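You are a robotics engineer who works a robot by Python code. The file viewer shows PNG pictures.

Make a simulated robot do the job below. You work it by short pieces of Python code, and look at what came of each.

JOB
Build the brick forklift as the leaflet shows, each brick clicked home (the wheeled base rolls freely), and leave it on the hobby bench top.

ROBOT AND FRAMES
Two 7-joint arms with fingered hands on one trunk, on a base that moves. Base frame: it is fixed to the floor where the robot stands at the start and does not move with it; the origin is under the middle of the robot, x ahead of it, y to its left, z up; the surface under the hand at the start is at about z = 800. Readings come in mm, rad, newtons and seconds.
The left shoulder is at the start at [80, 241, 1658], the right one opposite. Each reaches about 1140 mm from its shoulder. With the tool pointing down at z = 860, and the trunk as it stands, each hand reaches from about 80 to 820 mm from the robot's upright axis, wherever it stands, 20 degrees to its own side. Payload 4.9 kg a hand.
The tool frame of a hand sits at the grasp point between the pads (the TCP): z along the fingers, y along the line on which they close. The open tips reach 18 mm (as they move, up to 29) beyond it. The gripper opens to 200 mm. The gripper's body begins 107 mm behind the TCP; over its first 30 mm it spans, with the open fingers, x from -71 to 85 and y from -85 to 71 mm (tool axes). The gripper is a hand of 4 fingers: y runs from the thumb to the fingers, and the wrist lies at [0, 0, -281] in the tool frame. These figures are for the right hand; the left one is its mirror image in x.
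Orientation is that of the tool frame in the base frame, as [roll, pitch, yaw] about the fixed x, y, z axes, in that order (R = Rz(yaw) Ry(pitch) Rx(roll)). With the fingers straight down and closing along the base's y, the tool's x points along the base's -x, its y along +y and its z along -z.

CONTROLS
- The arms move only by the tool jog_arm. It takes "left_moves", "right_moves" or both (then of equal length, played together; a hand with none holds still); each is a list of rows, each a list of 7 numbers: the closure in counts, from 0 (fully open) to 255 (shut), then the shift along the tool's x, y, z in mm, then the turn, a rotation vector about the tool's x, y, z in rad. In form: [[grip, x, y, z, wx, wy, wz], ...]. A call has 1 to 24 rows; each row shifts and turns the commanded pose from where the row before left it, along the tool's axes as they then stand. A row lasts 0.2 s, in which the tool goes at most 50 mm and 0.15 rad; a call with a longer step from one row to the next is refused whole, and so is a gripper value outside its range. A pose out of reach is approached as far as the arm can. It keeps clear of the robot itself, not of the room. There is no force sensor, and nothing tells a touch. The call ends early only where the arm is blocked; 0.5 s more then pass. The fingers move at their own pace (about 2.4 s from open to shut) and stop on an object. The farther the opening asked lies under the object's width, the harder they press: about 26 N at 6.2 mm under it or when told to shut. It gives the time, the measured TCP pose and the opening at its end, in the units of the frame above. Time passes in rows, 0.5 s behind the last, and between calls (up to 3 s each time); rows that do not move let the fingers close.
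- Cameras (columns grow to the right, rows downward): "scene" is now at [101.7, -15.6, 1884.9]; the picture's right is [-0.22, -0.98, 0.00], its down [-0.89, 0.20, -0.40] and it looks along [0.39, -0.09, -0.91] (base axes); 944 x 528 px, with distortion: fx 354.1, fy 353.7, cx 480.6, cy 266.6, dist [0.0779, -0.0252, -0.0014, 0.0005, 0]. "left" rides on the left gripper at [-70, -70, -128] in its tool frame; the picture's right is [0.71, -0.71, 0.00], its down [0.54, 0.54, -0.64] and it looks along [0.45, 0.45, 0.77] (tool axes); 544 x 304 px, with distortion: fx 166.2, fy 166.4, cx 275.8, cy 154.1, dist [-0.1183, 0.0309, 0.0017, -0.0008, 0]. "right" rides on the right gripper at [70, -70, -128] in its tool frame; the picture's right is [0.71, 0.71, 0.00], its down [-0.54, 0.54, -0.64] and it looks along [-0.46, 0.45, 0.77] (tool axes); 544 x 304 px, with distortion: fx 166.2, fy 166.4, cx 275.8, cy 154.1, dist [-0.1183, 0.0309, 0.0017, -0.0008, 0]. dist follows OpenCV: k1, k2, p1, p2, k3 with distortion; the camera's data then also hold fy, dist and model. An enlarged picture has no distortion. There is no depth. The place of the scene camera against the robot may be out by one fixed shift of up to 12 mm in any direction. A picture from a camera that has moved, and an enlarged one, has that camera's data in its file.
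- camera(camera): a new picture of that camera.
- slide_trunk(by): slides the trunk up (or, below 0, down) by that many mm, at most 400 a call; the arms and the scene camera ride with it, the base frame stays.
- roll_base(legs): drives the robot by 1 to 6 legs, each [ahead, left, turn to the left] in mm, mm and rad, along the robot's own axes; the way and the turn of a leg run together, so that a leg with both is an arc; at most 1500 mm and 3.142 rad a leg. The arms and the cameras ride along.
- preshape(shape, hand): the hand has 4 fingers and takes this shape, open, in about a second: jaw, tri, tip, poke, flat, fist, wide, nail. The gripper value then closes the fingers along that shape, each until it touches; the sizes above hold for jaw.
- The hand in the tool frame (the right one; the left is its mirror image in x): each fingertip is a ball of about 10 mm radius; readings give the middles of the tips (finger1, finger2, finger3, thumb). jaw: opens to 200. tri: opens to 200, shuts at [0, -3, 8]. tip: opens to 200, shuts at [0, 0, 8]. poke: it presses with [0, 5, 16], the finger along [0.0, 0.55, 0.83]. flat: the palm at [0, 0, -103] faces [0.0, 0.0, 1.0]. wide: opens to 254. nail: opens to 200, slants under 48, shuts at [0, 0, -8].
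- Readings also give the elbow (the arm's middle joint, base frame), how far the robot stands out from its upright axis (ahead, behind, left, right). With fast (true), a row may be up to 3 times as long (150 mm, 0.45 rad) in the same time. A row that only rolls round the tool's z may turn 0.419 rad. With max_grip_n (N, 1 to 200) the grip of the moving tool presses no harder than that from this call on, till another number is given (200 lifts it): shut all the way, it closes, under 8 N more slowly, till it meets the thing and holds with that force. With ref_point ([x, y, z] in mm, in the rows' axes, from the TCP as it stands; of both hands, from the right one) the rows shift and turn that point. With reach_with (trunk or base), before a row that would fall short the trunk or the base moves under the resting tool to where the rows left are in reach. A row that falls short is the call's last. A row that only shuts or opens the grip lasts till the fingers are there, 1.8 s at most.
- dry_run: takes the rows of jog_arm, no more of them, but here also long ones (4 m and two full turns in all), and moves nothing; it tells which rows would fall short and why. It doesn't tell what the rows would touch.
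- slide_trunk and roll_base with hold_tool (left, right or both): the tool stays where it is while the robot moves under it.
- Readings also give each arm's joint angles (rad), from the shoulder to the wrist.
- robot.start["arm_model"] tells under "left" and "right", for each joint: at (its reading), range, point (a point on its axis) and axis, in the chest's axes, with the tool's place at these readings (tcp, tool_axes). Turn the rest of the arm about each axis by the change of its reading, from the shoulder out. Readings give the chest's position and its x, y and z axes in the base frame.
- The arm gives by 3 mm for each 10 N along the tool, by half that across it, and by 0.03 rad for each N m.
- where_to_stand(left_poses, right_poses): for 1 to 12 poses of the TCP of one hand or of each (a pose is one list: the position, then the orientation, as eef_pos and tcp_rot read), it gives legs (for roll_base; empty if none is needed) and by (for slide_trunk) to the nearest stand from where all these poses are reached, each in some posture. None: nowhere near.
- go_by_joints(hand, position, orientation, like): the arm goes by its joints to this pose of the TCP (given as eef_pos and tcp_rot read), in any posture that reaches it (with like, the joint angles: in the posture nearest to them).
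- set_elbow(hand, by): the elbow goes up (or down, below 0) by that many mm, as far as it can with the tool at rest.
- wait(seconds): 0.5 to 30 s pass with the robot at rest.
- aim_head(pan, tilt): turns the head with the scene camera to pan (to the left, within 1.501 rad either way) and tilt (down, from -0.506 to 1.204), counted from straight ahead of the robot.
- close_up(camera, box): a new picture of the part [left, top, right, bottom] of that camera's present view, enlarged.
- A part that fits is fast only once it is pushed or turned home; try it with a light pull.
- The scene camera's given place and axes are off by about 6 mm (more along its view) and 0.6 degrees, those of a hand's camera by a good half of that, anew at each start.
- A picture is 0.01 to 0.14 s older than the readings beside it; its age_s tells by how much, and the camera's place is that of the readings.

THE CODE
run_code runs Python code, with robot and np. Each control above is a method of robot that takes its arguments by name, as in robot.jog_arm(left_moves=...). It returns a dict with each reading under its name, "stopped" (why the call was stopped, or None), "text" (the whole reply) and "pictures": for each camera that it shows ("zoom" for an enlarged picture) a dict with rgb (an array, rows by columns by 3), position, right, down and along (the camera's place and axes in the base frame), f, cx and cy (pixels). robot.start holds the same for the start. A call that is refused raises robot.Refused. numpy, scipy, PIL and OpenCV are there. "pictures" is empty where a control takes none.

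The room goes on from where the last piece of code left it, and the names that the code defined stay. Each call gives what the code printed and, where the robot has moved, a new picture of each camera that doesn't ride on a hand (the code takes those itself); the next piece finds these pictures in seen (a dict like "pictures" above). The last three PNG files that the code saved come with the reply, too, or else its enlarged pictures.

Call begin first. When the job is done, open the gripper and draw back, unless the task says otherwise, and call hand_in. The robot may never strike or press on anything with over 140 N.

Request:
begin()

```text
The code runs in /workdir/runs/start0.
time: 0.0
left_eef_pos: [626.7, 200.5, 1091.5]
left_tcp_rot: [-3.14, -0.003, 3.141]
left_opening: 199.8
left_shape: jaw
left_fingertips: [[-110.3, -0.7, 8.5], [0.4, 110.1, 7.3], [110.0, -0.4, 8.7], [0.1, -109.8, 8.7]]
left_joint angles: [-0.117, 0.253, 0.051, 1.759, -0.014, -2.009, 1.634]
left_elbow: [229.0, 224.1, 1236.3]
right_eef_pos: [545.2, -378.5, 1040.7]
right_tcp_rot: [3.141, -0.001, -3.142]
right_opening: 199.9
right_shape: jaw
right_fingertips: [[109.1, 0.2, 8.0], [0.6, 108.7, 8.0], [-109.5, 0.1, 7.8], [-0.5, -109.8, 7.3]]
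right_joint angles: [0.105, 0.089, 0.199, 1.848, -0.017, -1.932, -1.88]
right_elbow: [159.1, -255.6, 1215.3]
trunk travel left (down, up): [-675.0, 165.0]
robot x, y, heading: [0.7, -0.4, -0.003]
stands out: [747.0, 300.0, 327.0, 500.0]
chest position: [5.8, -0.9, 1657.4]
chest axes: [[1.0, 0.0, -0.0034], [0.0, 1.0, 0.0005], [0.0034, -0.0005, 1.0]]
head pan, tilt: [-0.222, 1.15]
at 0 s; pictures: scene
```

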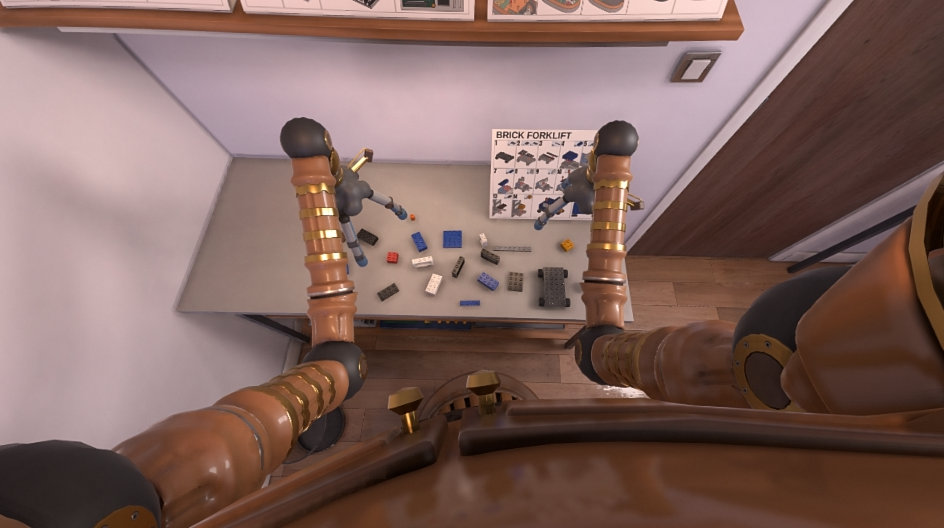

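```python
print(robot.start.keys())
print(robot.start['arm_model'])
r=robot.close_up(camera='scene', box=[480,115,650,230])
r=robot.close_up(camera='scene', box=[340,200,600,330])
print({k:v for k,v in r['pictures']['zoom'].items() if k!='rgb'}, r['pictures']['zoom']['rgb'].shape)
```

```text
dict_keys(['stopped', 'text', 'time', 'left_eef_pos', 'left_tcp_rot', 'left_opening', 'left_shape', 'left_fingertips', 'left_joint angles', 'left_elbow', 'right_eef_pos', 'right_tcp_rot', 'right_opening', 'right_shape', 'right_fingertips', 'right_joint angles', 'right_elbow', 'trunk travel left (down, up)', 'robot x, y, heading', 'stands out', 'chest position', 'chest axes', 'head pan, tilt', 'pictures', 'arm_model'])
{'left': {'at': [-0.11746, 0.25272, 0.04974, 1.75842, -0.01379, -2.00852, 1.63433], 'range': [[-1.8675, 1.8675], [-1.15192, 2.16421], [-2.56563, 2.56563], [0.03491, 2.56563], [-2.86234, 2.86234], [-2.00713, 2.00713], [-3.00197, 3.00197]], 'point': [[73.9, 241.8, 110.6], [74.3, 241.8, 0.3], [108.1, 237.8, -129.5], [226.8, 225.8, -421.8], [363.6, 216.5, -402.5], [616.6, 200.5, -282.0], [617.0, 200.4, -352.0]], 'axis': [[-0.0034, 0.0005, 1.0], [-0.1173, -0.9931, 0.0001], [-0.2517, 0.0298, 0.9673], [-0.0693, -0.9975, 0.0127], [-0.9014, 0.0572, -0.4292], [-0.0634, -0.998, 0.0002], [-0.0059, 0.0006, 1.0]], 'slides': [False, False, False, False, False, False, False], 'tcp': [618.3, 200.3, -562.7], 'tool_axes': [[-1.0, 0.0, -0.0059], [0.0, 1.0, -0.0006], [0.0059, -0.0006, -1.0]]}, 'right': {'at': [0.10472, 0.08901, 0.19827, 1.84778, -0.01798, -1.9326, -1.8792], 'range': [[-1.8675, 1.8675], [-1.15192, 2.16421], [-2.56563, 2.56563], [0.03491, 2.56563], [-2.86234, 2.86234], [-2.00713, 2.00713], [-3.00197, 3.00197]], 'point': [[73.9, -240.1, 110.8], [74.3, -240.1, 0.5], [86.6, -241.4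, -133.1], [154.7, -256.8, -441.0], [286.6, -298.1, -432.1], [536.1, -377.7, -331.2], [536.5, -377.8, -401.2]], 'axis': [[0.0034, -0.0005, -1.0], [-0.1044, -0.9945, 0.0001], [0.0919, -0.0098, -0.9957], [-0.2974, -0.9546, -0.0181], [0.889, -0.2838, 0.3595], [-0.3036, -0.9528, -0.0012], [0.0059, -0.0006, -1.0]], 'slides': [False, False, False, False, False, False, False], 'tcp': [537.8, -377.9, -612.0], 'tool_axes': [[-1.0, 0.0, -0.0059], [0.0, 1.0, -0.0006], [0.0059, -0.0006, -1.0]]}}
{'position': array([ 101.7,  -15.6, 1884.9]), 'right': array([-2.199e-01, -9.755e-01,  3.000e-04]), 'down': array([-0.892 ,  0.201 , -0.4048]), 'along': array([ 0.3948, -0.0893, -0.9144]), 'f': 1298.7, 'cx': 509.8, 'cy': 267.1, 'age_s': 0.036} (523, 944, 3)
at 0 s; pictures: 002_zoom.png, 003_zoom.png
```

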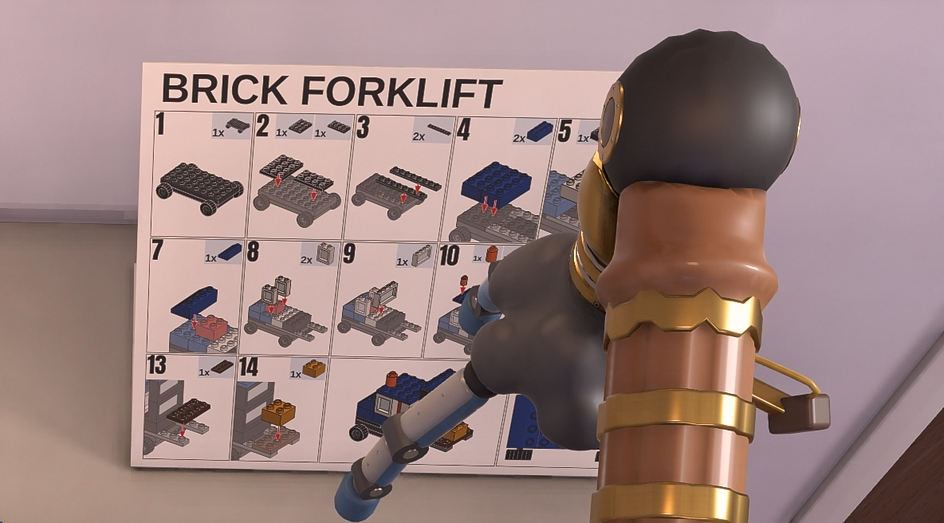

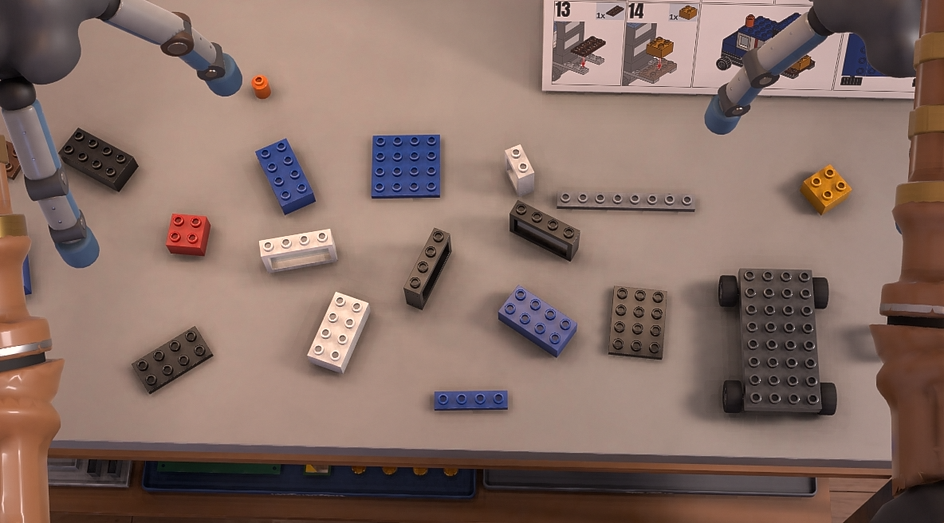

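```python
import cv2, json
from PIL import Image
from scipy.spatial.transform import Rotation as Rot
np.set_printoptions(precision=2, suppress=True, linewidth=160)
S={'r':robot.start}
def upd(r):
    if 'left_eef_pos' in r: S['r']=r
    return r
def pose(h):
    r=S['r']; return np.array(r[h+'_eef_pos'],float), Rot.from_euler('xyz',r[h+'_tcp_rot']).as_matrix()
def save(img,name,scale=1):
    im=Image.fromarray(np.asarray(img).astype(np.uint8))
    if scale!=1: im=im.resize((int(im.width*scale),int(im.height*scale)),Image.LANCZOS)
    im.save(name)
def ray(p,u,v):
    if 'dist' in p and p['dist'] is not None and np.any(p['dist']):
        K=np.array([[p['f'],0,p['cx']],[0,p.get('fy',p['f']),p['cy']],[0,0,1.]])
        x,y=cv2.undistortPointsIter(np.array([[[u,v]]],float),K,np.array(p['dist'],float),None,None,(3,100,1e-9))[0,0]
    else:
        x=(u-p['cx'])/p['f']; y=(v-p['cy'])/p.get('fy',p['f'])
    return np.array(p['along'])+x*np.array(p['right'])+y*np.array(p['down'])
def hit(p,u,v,z):
    d=ray(p,u,v); o=np.array(p['position']); return o+d*(z-o[2])/d[2]
def proj(p,X):
    X=np.atleast_2d(np.array(X,float))-np.array(p['position'])
    c=np.stack([X@np.array(p['right']),X@np.array(p['down']),X@np.array(p['along'])],1)
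    K=np.array([[p['f'],0,p['cx']],[0,p.get('fy',p['f']),p['cy']],[0,0,1.]])
    d=np.array(p['dist'],float) if 'dist' in p else np.zeros(5)
    return cv2.projectPoints(c,np.zeros(3),np.zeros(3),K,d)[0][:,0]
for c in ['left','right']:
    r=robot.camera(camera=c); p=r['pictures'][c]; save(p['rgb'],c+'.png',2)
    print(r.keys(),{k:v for k,v in p.items() if k!='rgb'})
p=robot.start['pictures']['scene']
print({k:v for k,v in p.items() if k!='rgb'})
for uv in [(176,311),(233,157),(633,322),(624,180),(490,218),(490,129),(553,287),(388,292),(412,217)]:
    print(uv,hit(p,*uv,800))
```

```text
dict_keys(['stopped', 'text', 'taken', 'pictures']) {'position': array([ 696.2,  129.9, 1219.4]), 'right': array([-0.71, -0.71, -0.  ]), 'down': array([-0.54,  0.54,  0.64]), 'along': array([-0.46,  0.45, -0.77]), 'f': 166.2, 'cx': 275.8, 'cy': 154.1, 'fy': 166.4, 'dist': array([-0.12,  0.03,  0.  , -0.  ,  0.  ]), 'model': 'radial', 'age_s': 0.048}
dict_keys(['stopped', 'text', 'taken', 'pictures']) {'position': array([ 476.4, -448.5, 1169. ]), 'right': array([-0.71,  0.71,  0.  ]), 'down': array([0.54, 0.54, 0.64]), 'along': array([ 0.45,  0.46, -0.77]), 'f': 166.2, 'cx': 275.8, 'cy': 154.1, 'fy': 166.4, 'dist': array([-0.12,  0.03,  0.  , -0.  ,  0.  ]), 'model': 'radial', 'age_s': 0.017}
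{'position': array([ 101.7,  -15.6, 1884.9]), 'right': array([-0.22, -0.98,  0.  ]), 'down': array([-0.89,  0.2 , -0.4 ]), 'along': array([ 0.39, -0.09, -0.91]), 'f': 354.1, 'cx': 480.6, 'cy': 266.6, 'fy': 353.7, 'dist': array([ 0.08, -0.03, -0.  ,  0.  ,  0.  ]), 'model': 'radial', 'age_s': 0.036}
(176, 311) [628.69 819.13 800.  ]
(233, 157) [1208.5   681.31  800.  ]
(633, 322) [ 283.43 -539.62  800.  ]
(624, 180) [ 794.63 -714.25  800.  ]
(490, 218) [ 747.52 -195.85  800.  ]
(490, 129) [1147.79 -290.13  800.  ]
(553, 287) [ 447.29 -335.5   800.  ]
(388, 292) [548.11 190.16 800.  ]
(412, 217) [811.92  73.95 800.  ]
at 0 s; pictures: left.png, right.png
```

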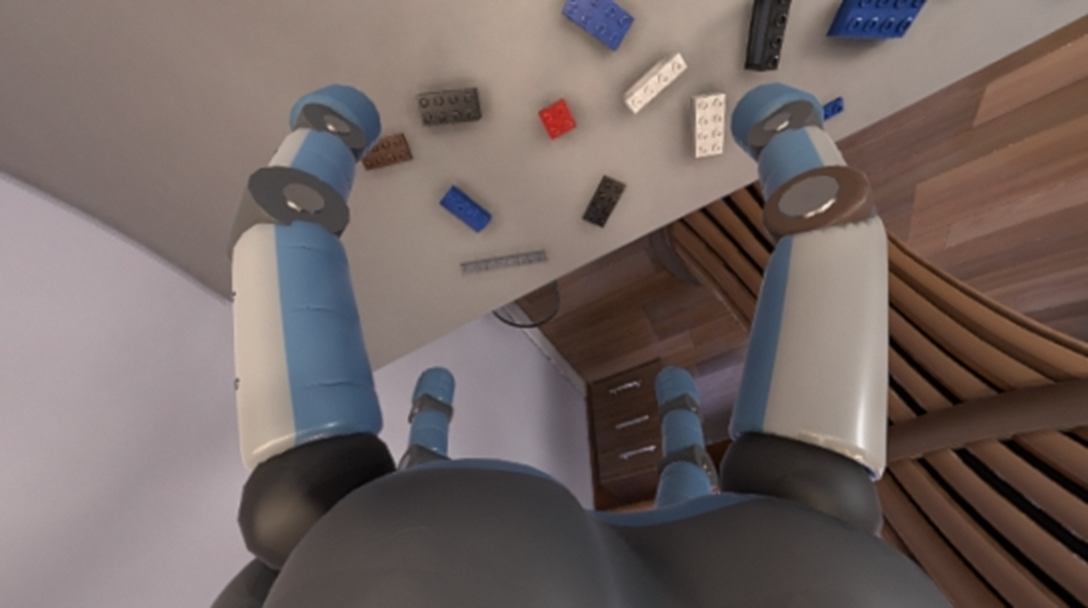

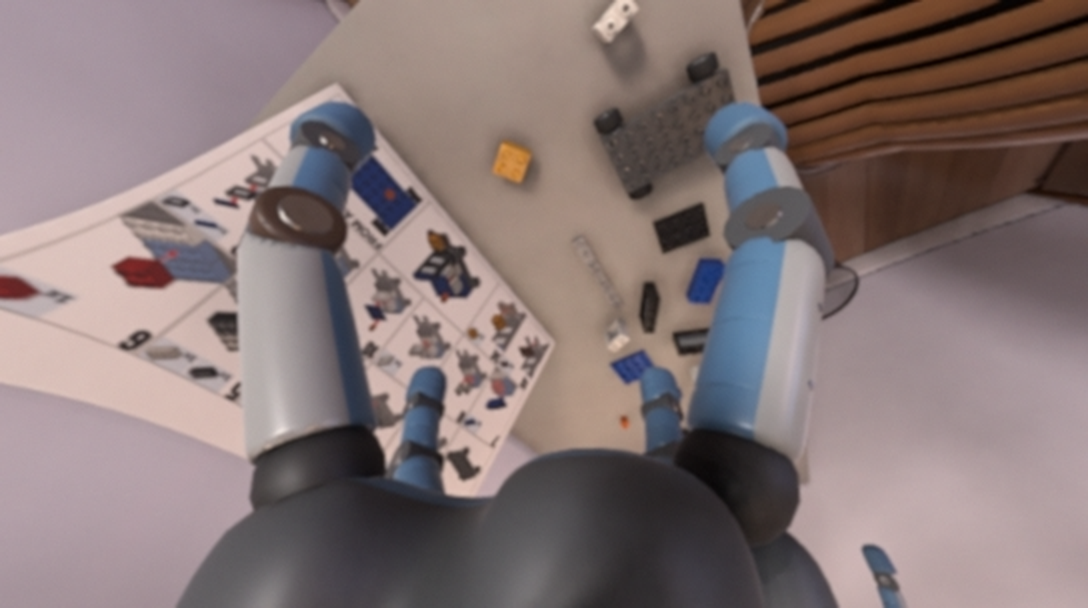

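```python
G={'left':0,'right':0}
R0=np.diag([-1.,1,-1])
def Rz(a): return Rot.from_euler('z',a).as_matrix()
def Rdown(yawdeg): return Rz(np.radians(yawdeg))@R0
def mkrows(p0,Ra,p1,Rb,g,step=40,rstep=0.14,nmin=1):
    rv=Rot.from_matrix(Ra.T@Rb).as_rotvec()
    n=max(nmin,int(np.ceil(np.linalg.norm(p1-p0)/step)),int(np.ceil(np.linalg.norm(rv)/rstep)))
    rows=[];R=Ra.copy()
    for i in range(n):
        d=R.T@((p1-p0)/n)
        rows.append([g,*map(float,d),*map(float,rv/n)])
        R=R@Rot.from_rotvec(rv/n).as_matrix()
    return rows
def jog(h,rows,**kw):
    r=None
    for i in range(0,len(rows),24):
        r=upd(robot.jog_arm(**{h+'_moves':rows[i:i+24]},**kw))
        if r['stopped']: print('STOPPED',r['stopped']); break
    return r
def goto(h,p=None,R=None,g=None,step=40,rstep=0.14,**kw):
    p0,Ra=pose(h)
    if g is not None: G[h]=g
    p=p0 if p is None else np.array(p,float); R=Ra if R is None else R
    r=jog(h,mkrows(p0,Ra,p,R,G[h],step,rstep),**kw)
    return r
def show(h):
    r=S['r']; print(h,r[h+'_eef_pos'],r[h+'_tcp_rot'],'open',r[h+'_opening'],'t',r['time'])
r=goto('right',[330,-620,1100],Rdown(0)); show('right'); print(r['text'])
r=goto('left',[450,560,1100],Rdown(0)); show('left')
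```

```text
right [329.2, -621.4, 1103.2] [3.139, -0.001, -3.142] open 199.9 t 7.8
time: 7.8
left_eef_pos: [625.0, 197.5, 1090.7]
left_tcp_rot: [3.141, -0.003, 3.141]
left_opening: 199.8
left_shape: jaw
left_fingertips: [[-110.3, -0.7, 8.5], [0.4, 110.1, 7.3], [110.0, -0.4, 8.7], [0.1, -109.8, 8.7]]
left_joint angles: [-0.115, 0.255, 0.051, 1.754, -0.014, -2.007, 1.632]
left_elbow: [230.6, 225.6, 1235.0]
right_eef_pos: [329.2, -621.4, 1103.2]
right_tcp_rot: [3.139, -0.001, -3.142]
right_opening: 199.9
right_shape: jaw
right_fingertips: [[109.1, 0.2, 8.0], [0.6, 108.7, 8.0], [-109.5, 0.1, 7.8], [-0.5, -109.8, 7.3]]
right_joint angles: [1.84, 1.557, -2.243, 2.028, 1.216, -0.986, -1.269]
right_elbow: [-5.9, -678.8, 1624.3]
right joints allow a turn about the tool's z of: [4.189, -1.92]
trunk travel left (down, up): [-675.0, 165.0]
robot x, y, heading: [0.7, -0.4, -0.003]
stands out: [746.0, 300.0, 324.0, 759.0]
chest position: [3.9, -4.0, 1657.6]
chest axes: [[1.0, -0.0001, -0.0023], [0.0001, 1.0, 0.0022], [0.0023, -0.0022, 1.0]]
head pan, tilt: [-0.222, 1.15]
left [451.2, 561.2, 1099.1] [3.141, 0.006, -3.141] open 199.8 t 12.1
at 12 s; pictures: scene
```

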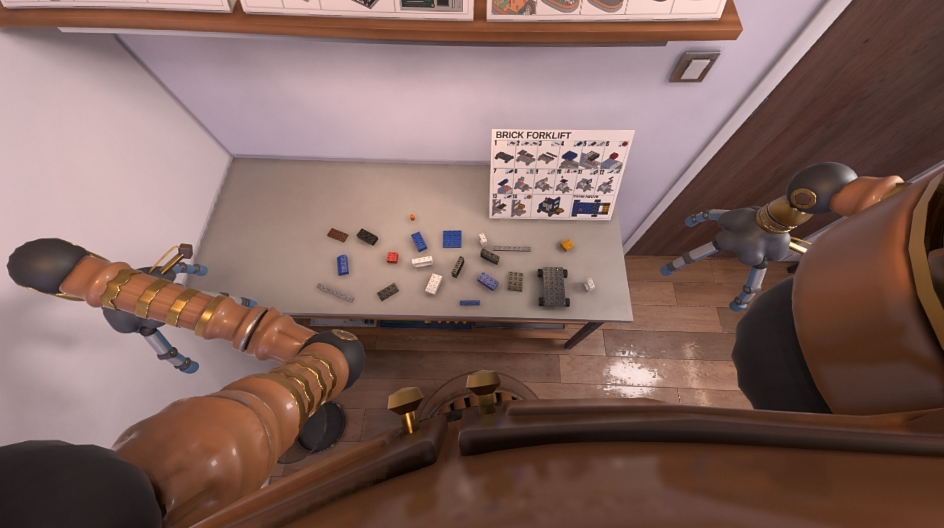

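```python
r=robot.close_up(camera='scene', box=[485,125,640,225])
r=robot.close_up(camera='scene', box=[305,205,460,310])
r=robot.close_up(camera='scene', box=[445,215,605,315])
```

```text
at 12 s; pictures: 009_zoom.png, 010_zoom.png, 011_zoom.png
```

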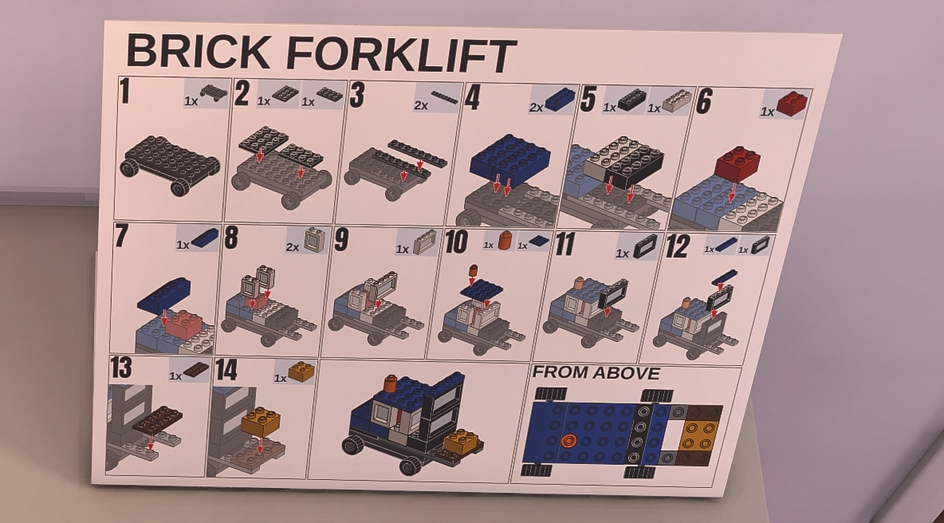

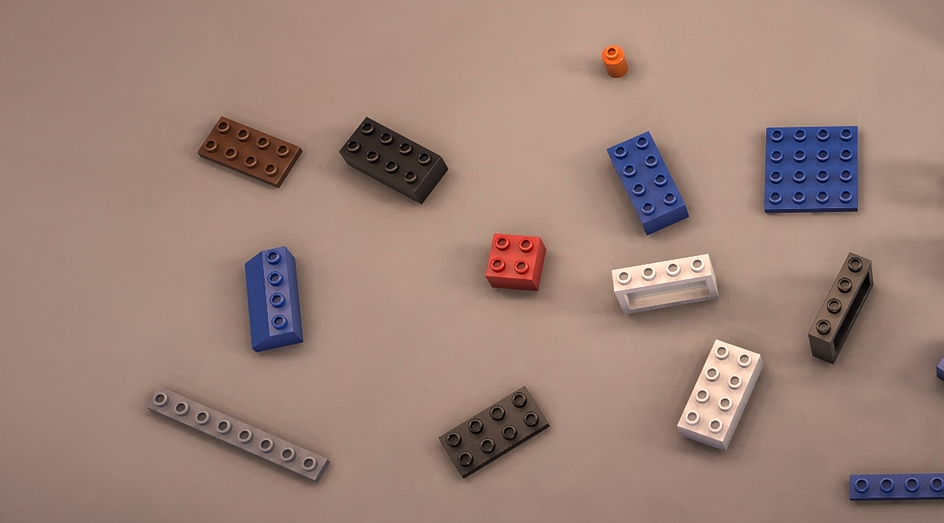

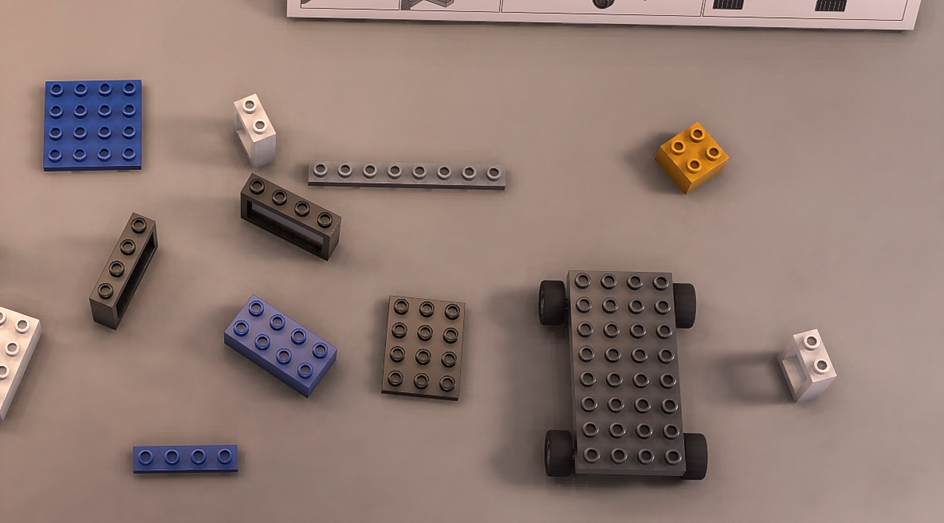

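```python
r=robot.close_up(camera='scene', box=[490,138,570,183])
r=robot.close_up(camera='scene', box=[555,138,635,183])
r=robot.close_up(camera='scene', box=[535,178,615,223])
print(r['pictures']['zoom']['f'])
```

```text
4117.5
at 12 s; pictures: 012_zoom.png, 013_zoom.png, 014_zoom.png
```

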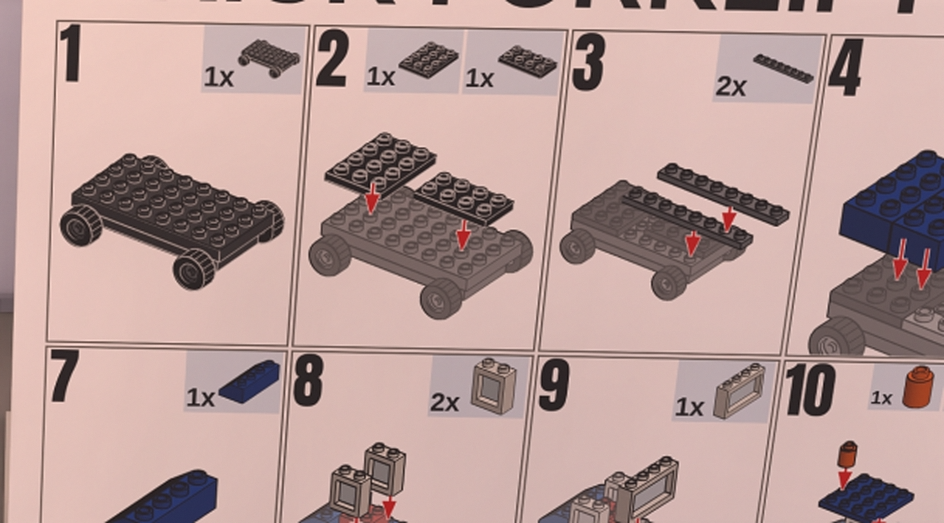

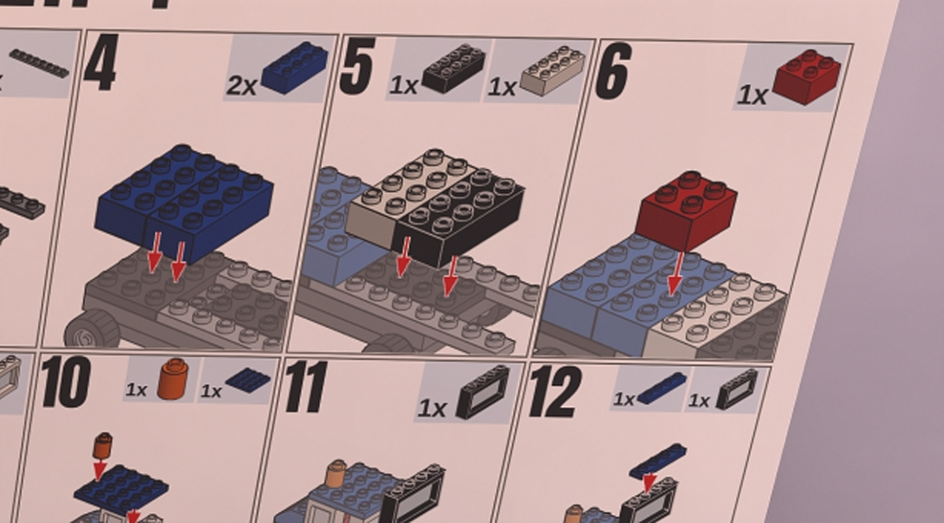

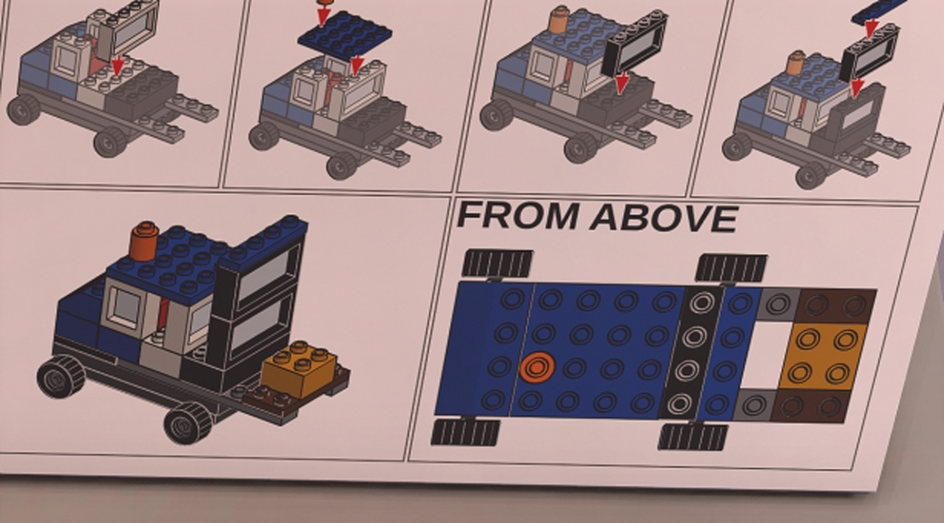

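```python
print(S['r']['text'])
r=upd(robot.slide_trunk(by=-200,hold_tool='both')); print(r['text'])
```

```text
time: 12.1
left_eef_pos: [451.2, 561.2, 1099.1]
left_tcp_rot: [3.141, 0.006, -3.141]
left_opening: 199.8
left_shape: jaw
left_fingertips: [[-110.3, -0.7, 8.5], [0.4, 110.1, 7.3], [110.0, -0.4, 8.7], [0.1, -109.8, 8.7]]
left_joint angles: [-0.328, 0.347, 1.264, 1.927, -0.358, -2.005, 0.496]
left_elbow: [247.4, 227.1, 1240.9]
right_eef_pos: [329.6, -621.5, 1103.1]
right_tcp_rot: [3.139, -0.001, -3.142]
right_opening: 199.9
right_shape: jaw
right_fingertips: [[109.1, 0.2, 8.0], [0.6, 108.7, 8.0], [-109.5, 0.1, 7.8], [-0.5, -109.8, 7.3]]
right_joint angles: [1.838, 1.555, -2.243, 2.023, 1.22, -0.986, -1.272]
right_elbow: [-5.9, -678.8, 1624.3]
left joints allow a turn about the tool's z of: [3.491, -3.316]
trunk travel left (down, up): [-675.0, 165.0]
robot x, y, heading: [0.7, -0.4, -0.003]
stands out: [570.0, 300.0, 681.0, 758.0]
chest position: [3.2, -2.6, 1658.3]
chest axes: [[1.0, 0.0001, -0.0022], [-0.0001, 1.0, 0.0014], [0.0022, -0.0014, 1.0]]
head pan, tilt: [-0.222, 1.15]
time: 15.7
left_eef_pos: [450.5, 560.0, 1100.8]
left_tcp_rot: [3.141, 0.006, -3.141]
left_opening: 199.8
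left_shape: jaw
left_fingertips: [[-110.3, -0.7, 8.5], [0.4, 110.1, 7.3], [110.0, -0.4, 8.7], [0.1, -109.8, 8.7]]
left_joint angles: [-0.264, 0.998, 1.372, 2.124, -1.136, -2.014, -0.131]
left_elbow: [457.6, 184.9, 1221.6]
right_eef_pos: [329.3, -620.2, 1103.1]
right_tcp_rot: [3.139, -0.001, -3.142]
right_opening: 199.9
right_shape: jaw
right_fingertips: [[109.1, 0.2, 8.0], [0.6, 108.7, 8.0], [-109.5, 0.1, 7.8], [-0.5, -109.8, 7.3]]
right_joint angles: [1.866, 2.03, -2.08, 2.225, 1.679, -0.906, -1.37]
right_elbow: [-3.9, -643.4, 1634.9]
trunk travel left (down, up): [-475.0, 365.0]
robot x, y, heading: [0.7, -0.4, -0.003]
stands out: [571.0, 300.0, 682.0, 741.0]
chest position: [5.0, -1.3, 1457.3]
chest axes: [[1.0, 0.0, -0.0029], [0.0, 1.0, 0.0014], [0.0029, -0.0014, 1.0]]
head pan, tilt: [-0.222, 1.15]
at 16 s; pictures: scene
```

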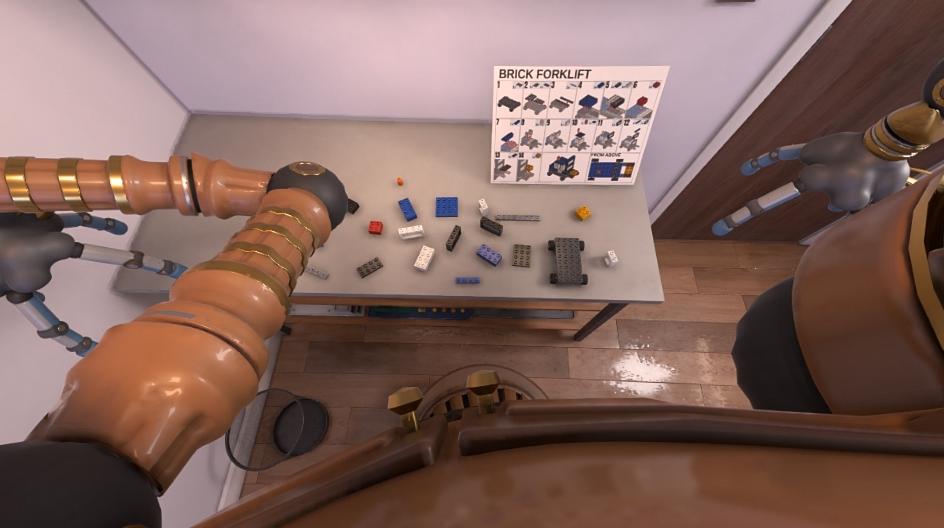

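```python
Z=[]
for b in [[492,66,672,166],[488,100,668,200]]:
    r=robot.close_up(camera='scene', box=b); Z.append(r['pictures']['zoom'])
ZZ={}
for i,b in enumerate([[492,78,590,133],[572,78,670,133],[488,112,586,167],[565,112,663,167],[488,140,586,195],[552,140,650,195]]):
    r=robot.close_up(camera='scene', box=b); ZZ[i]=r['pictures']['zoom']
save(ZZ[0]['rgb'],'a.png',1.7);save(ZZ[1]['rgb'],'b.png',1.7);save(ZZ[2]['rgb'],'c.png',1.7)
```

```text
at 16 s; pictures: a.png, b.png, c.png
```

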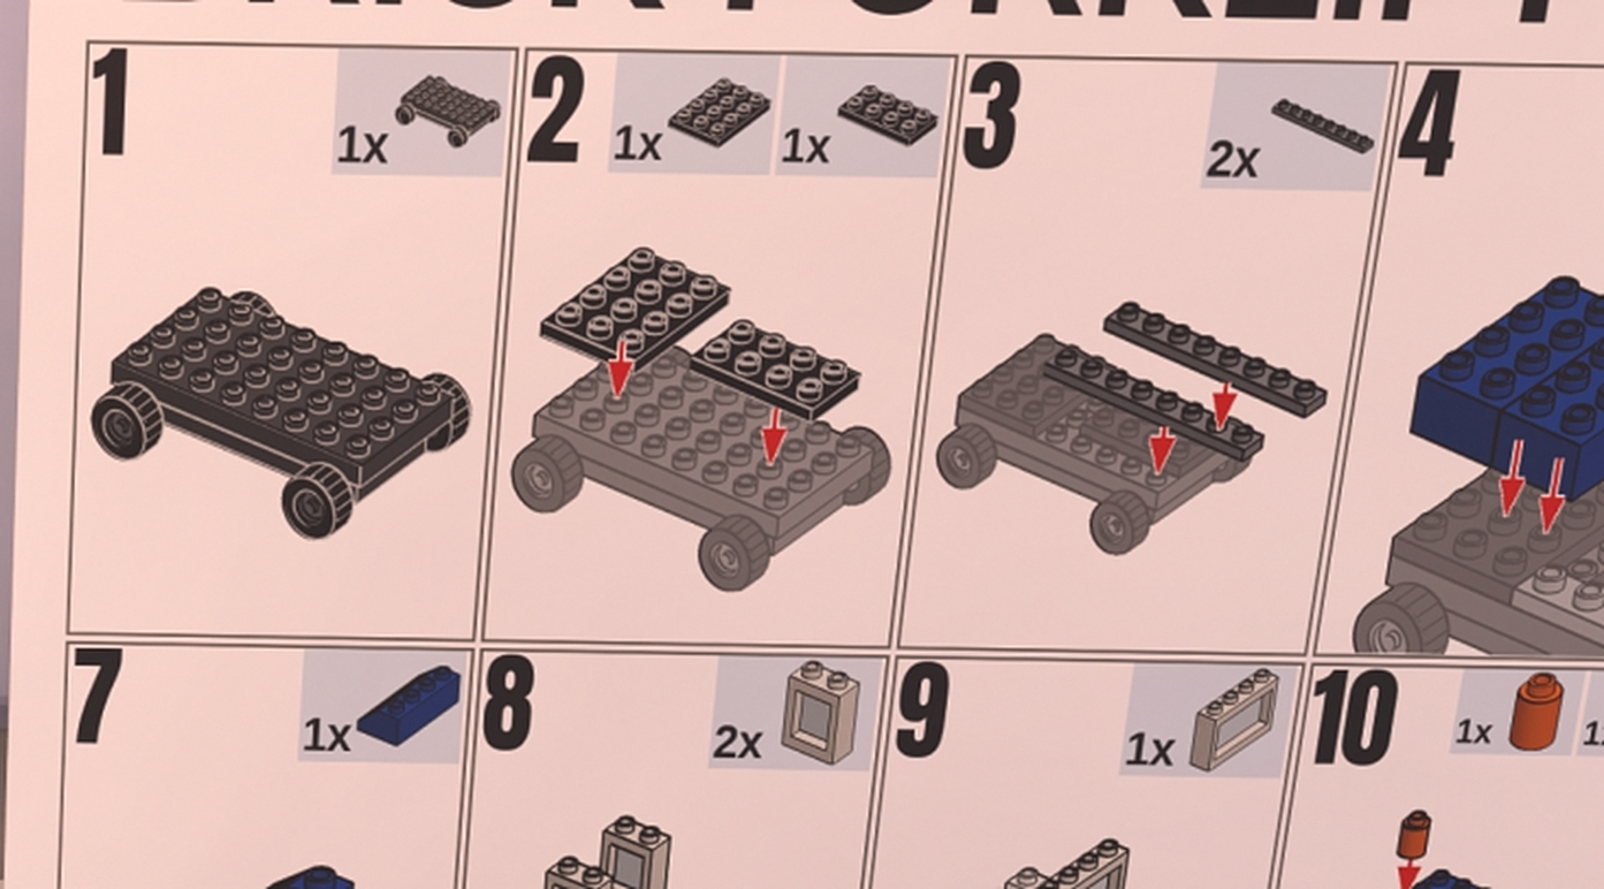

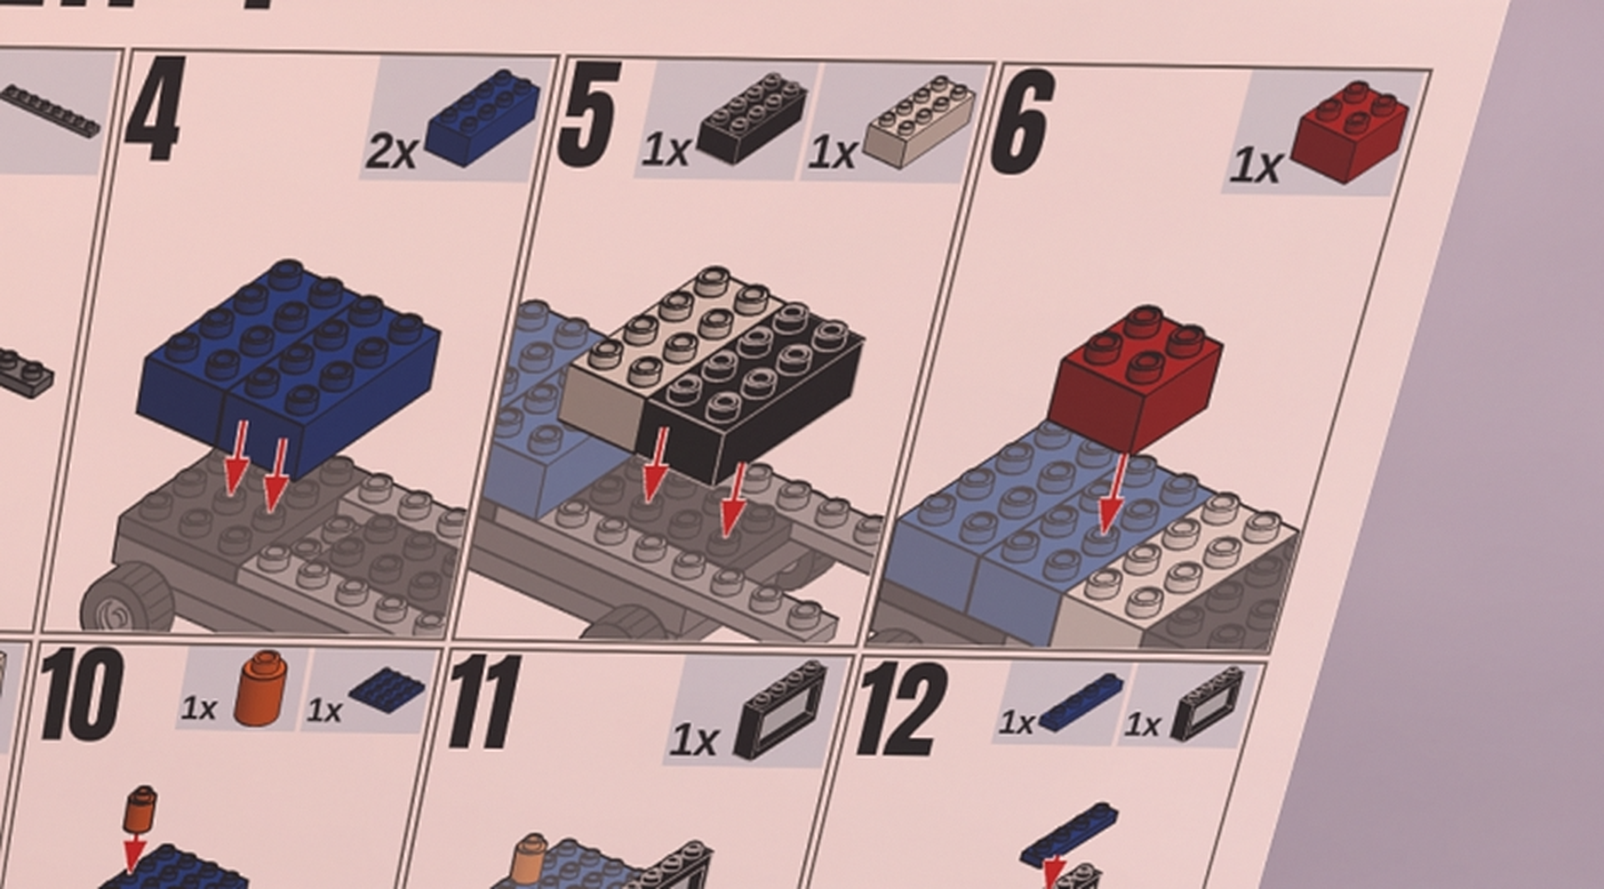

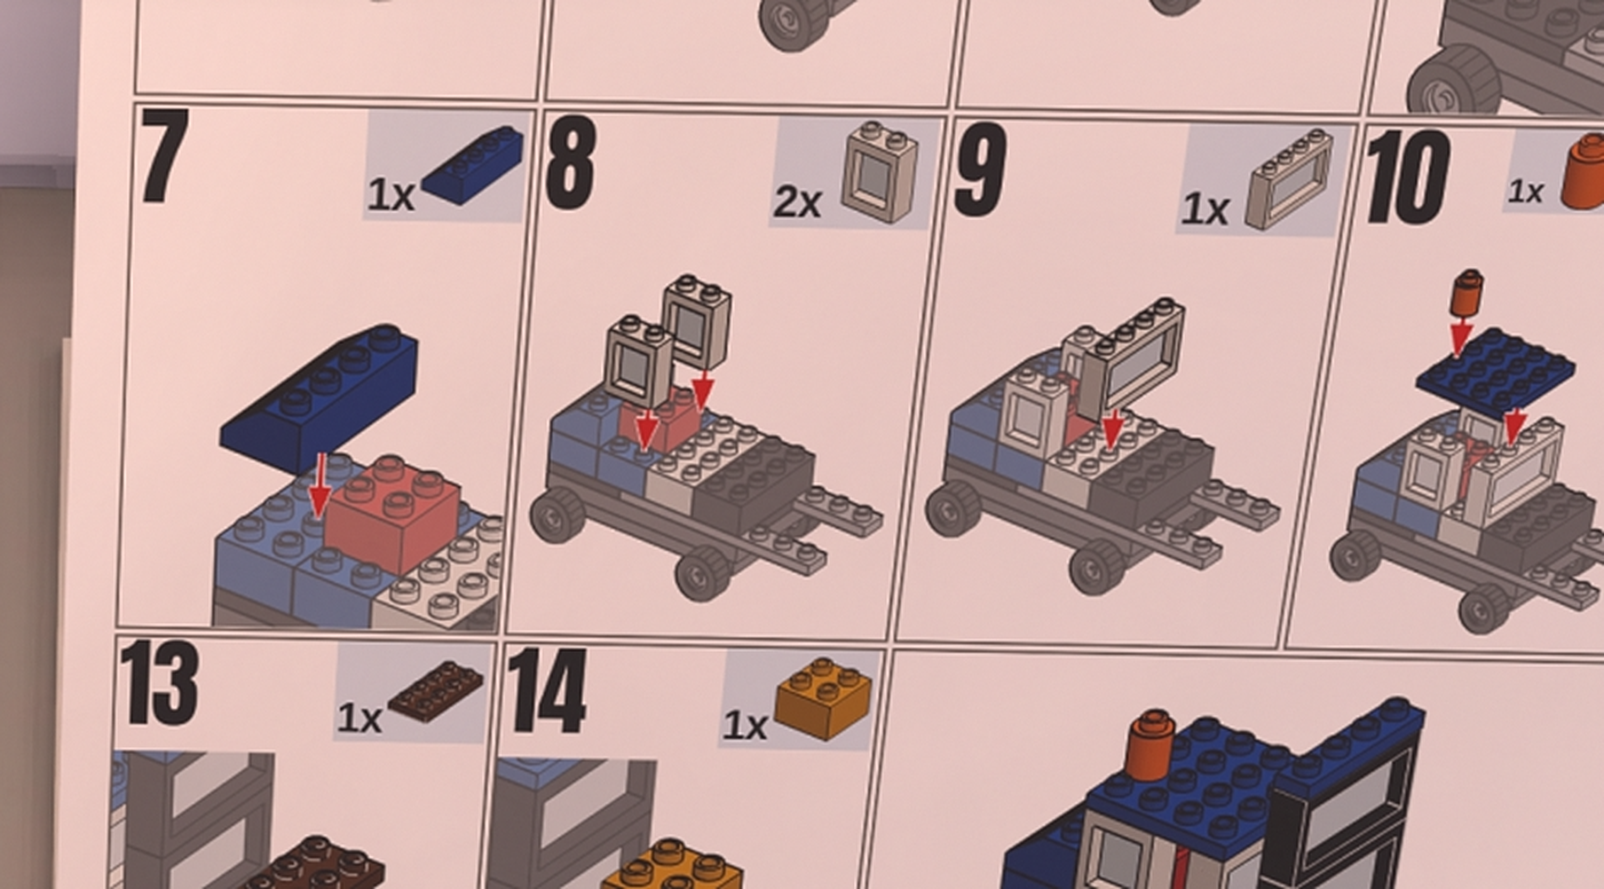

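```python
save(ZZ[3]['rgb'],'a.png',1.7);save(ZZ[4]['rgb'],'b.png',1.7);save(ZZ[5]['rgb'],'c.png',1.7)
```

```text
at 16 s; pictures: a.png, b.png, c.png
```

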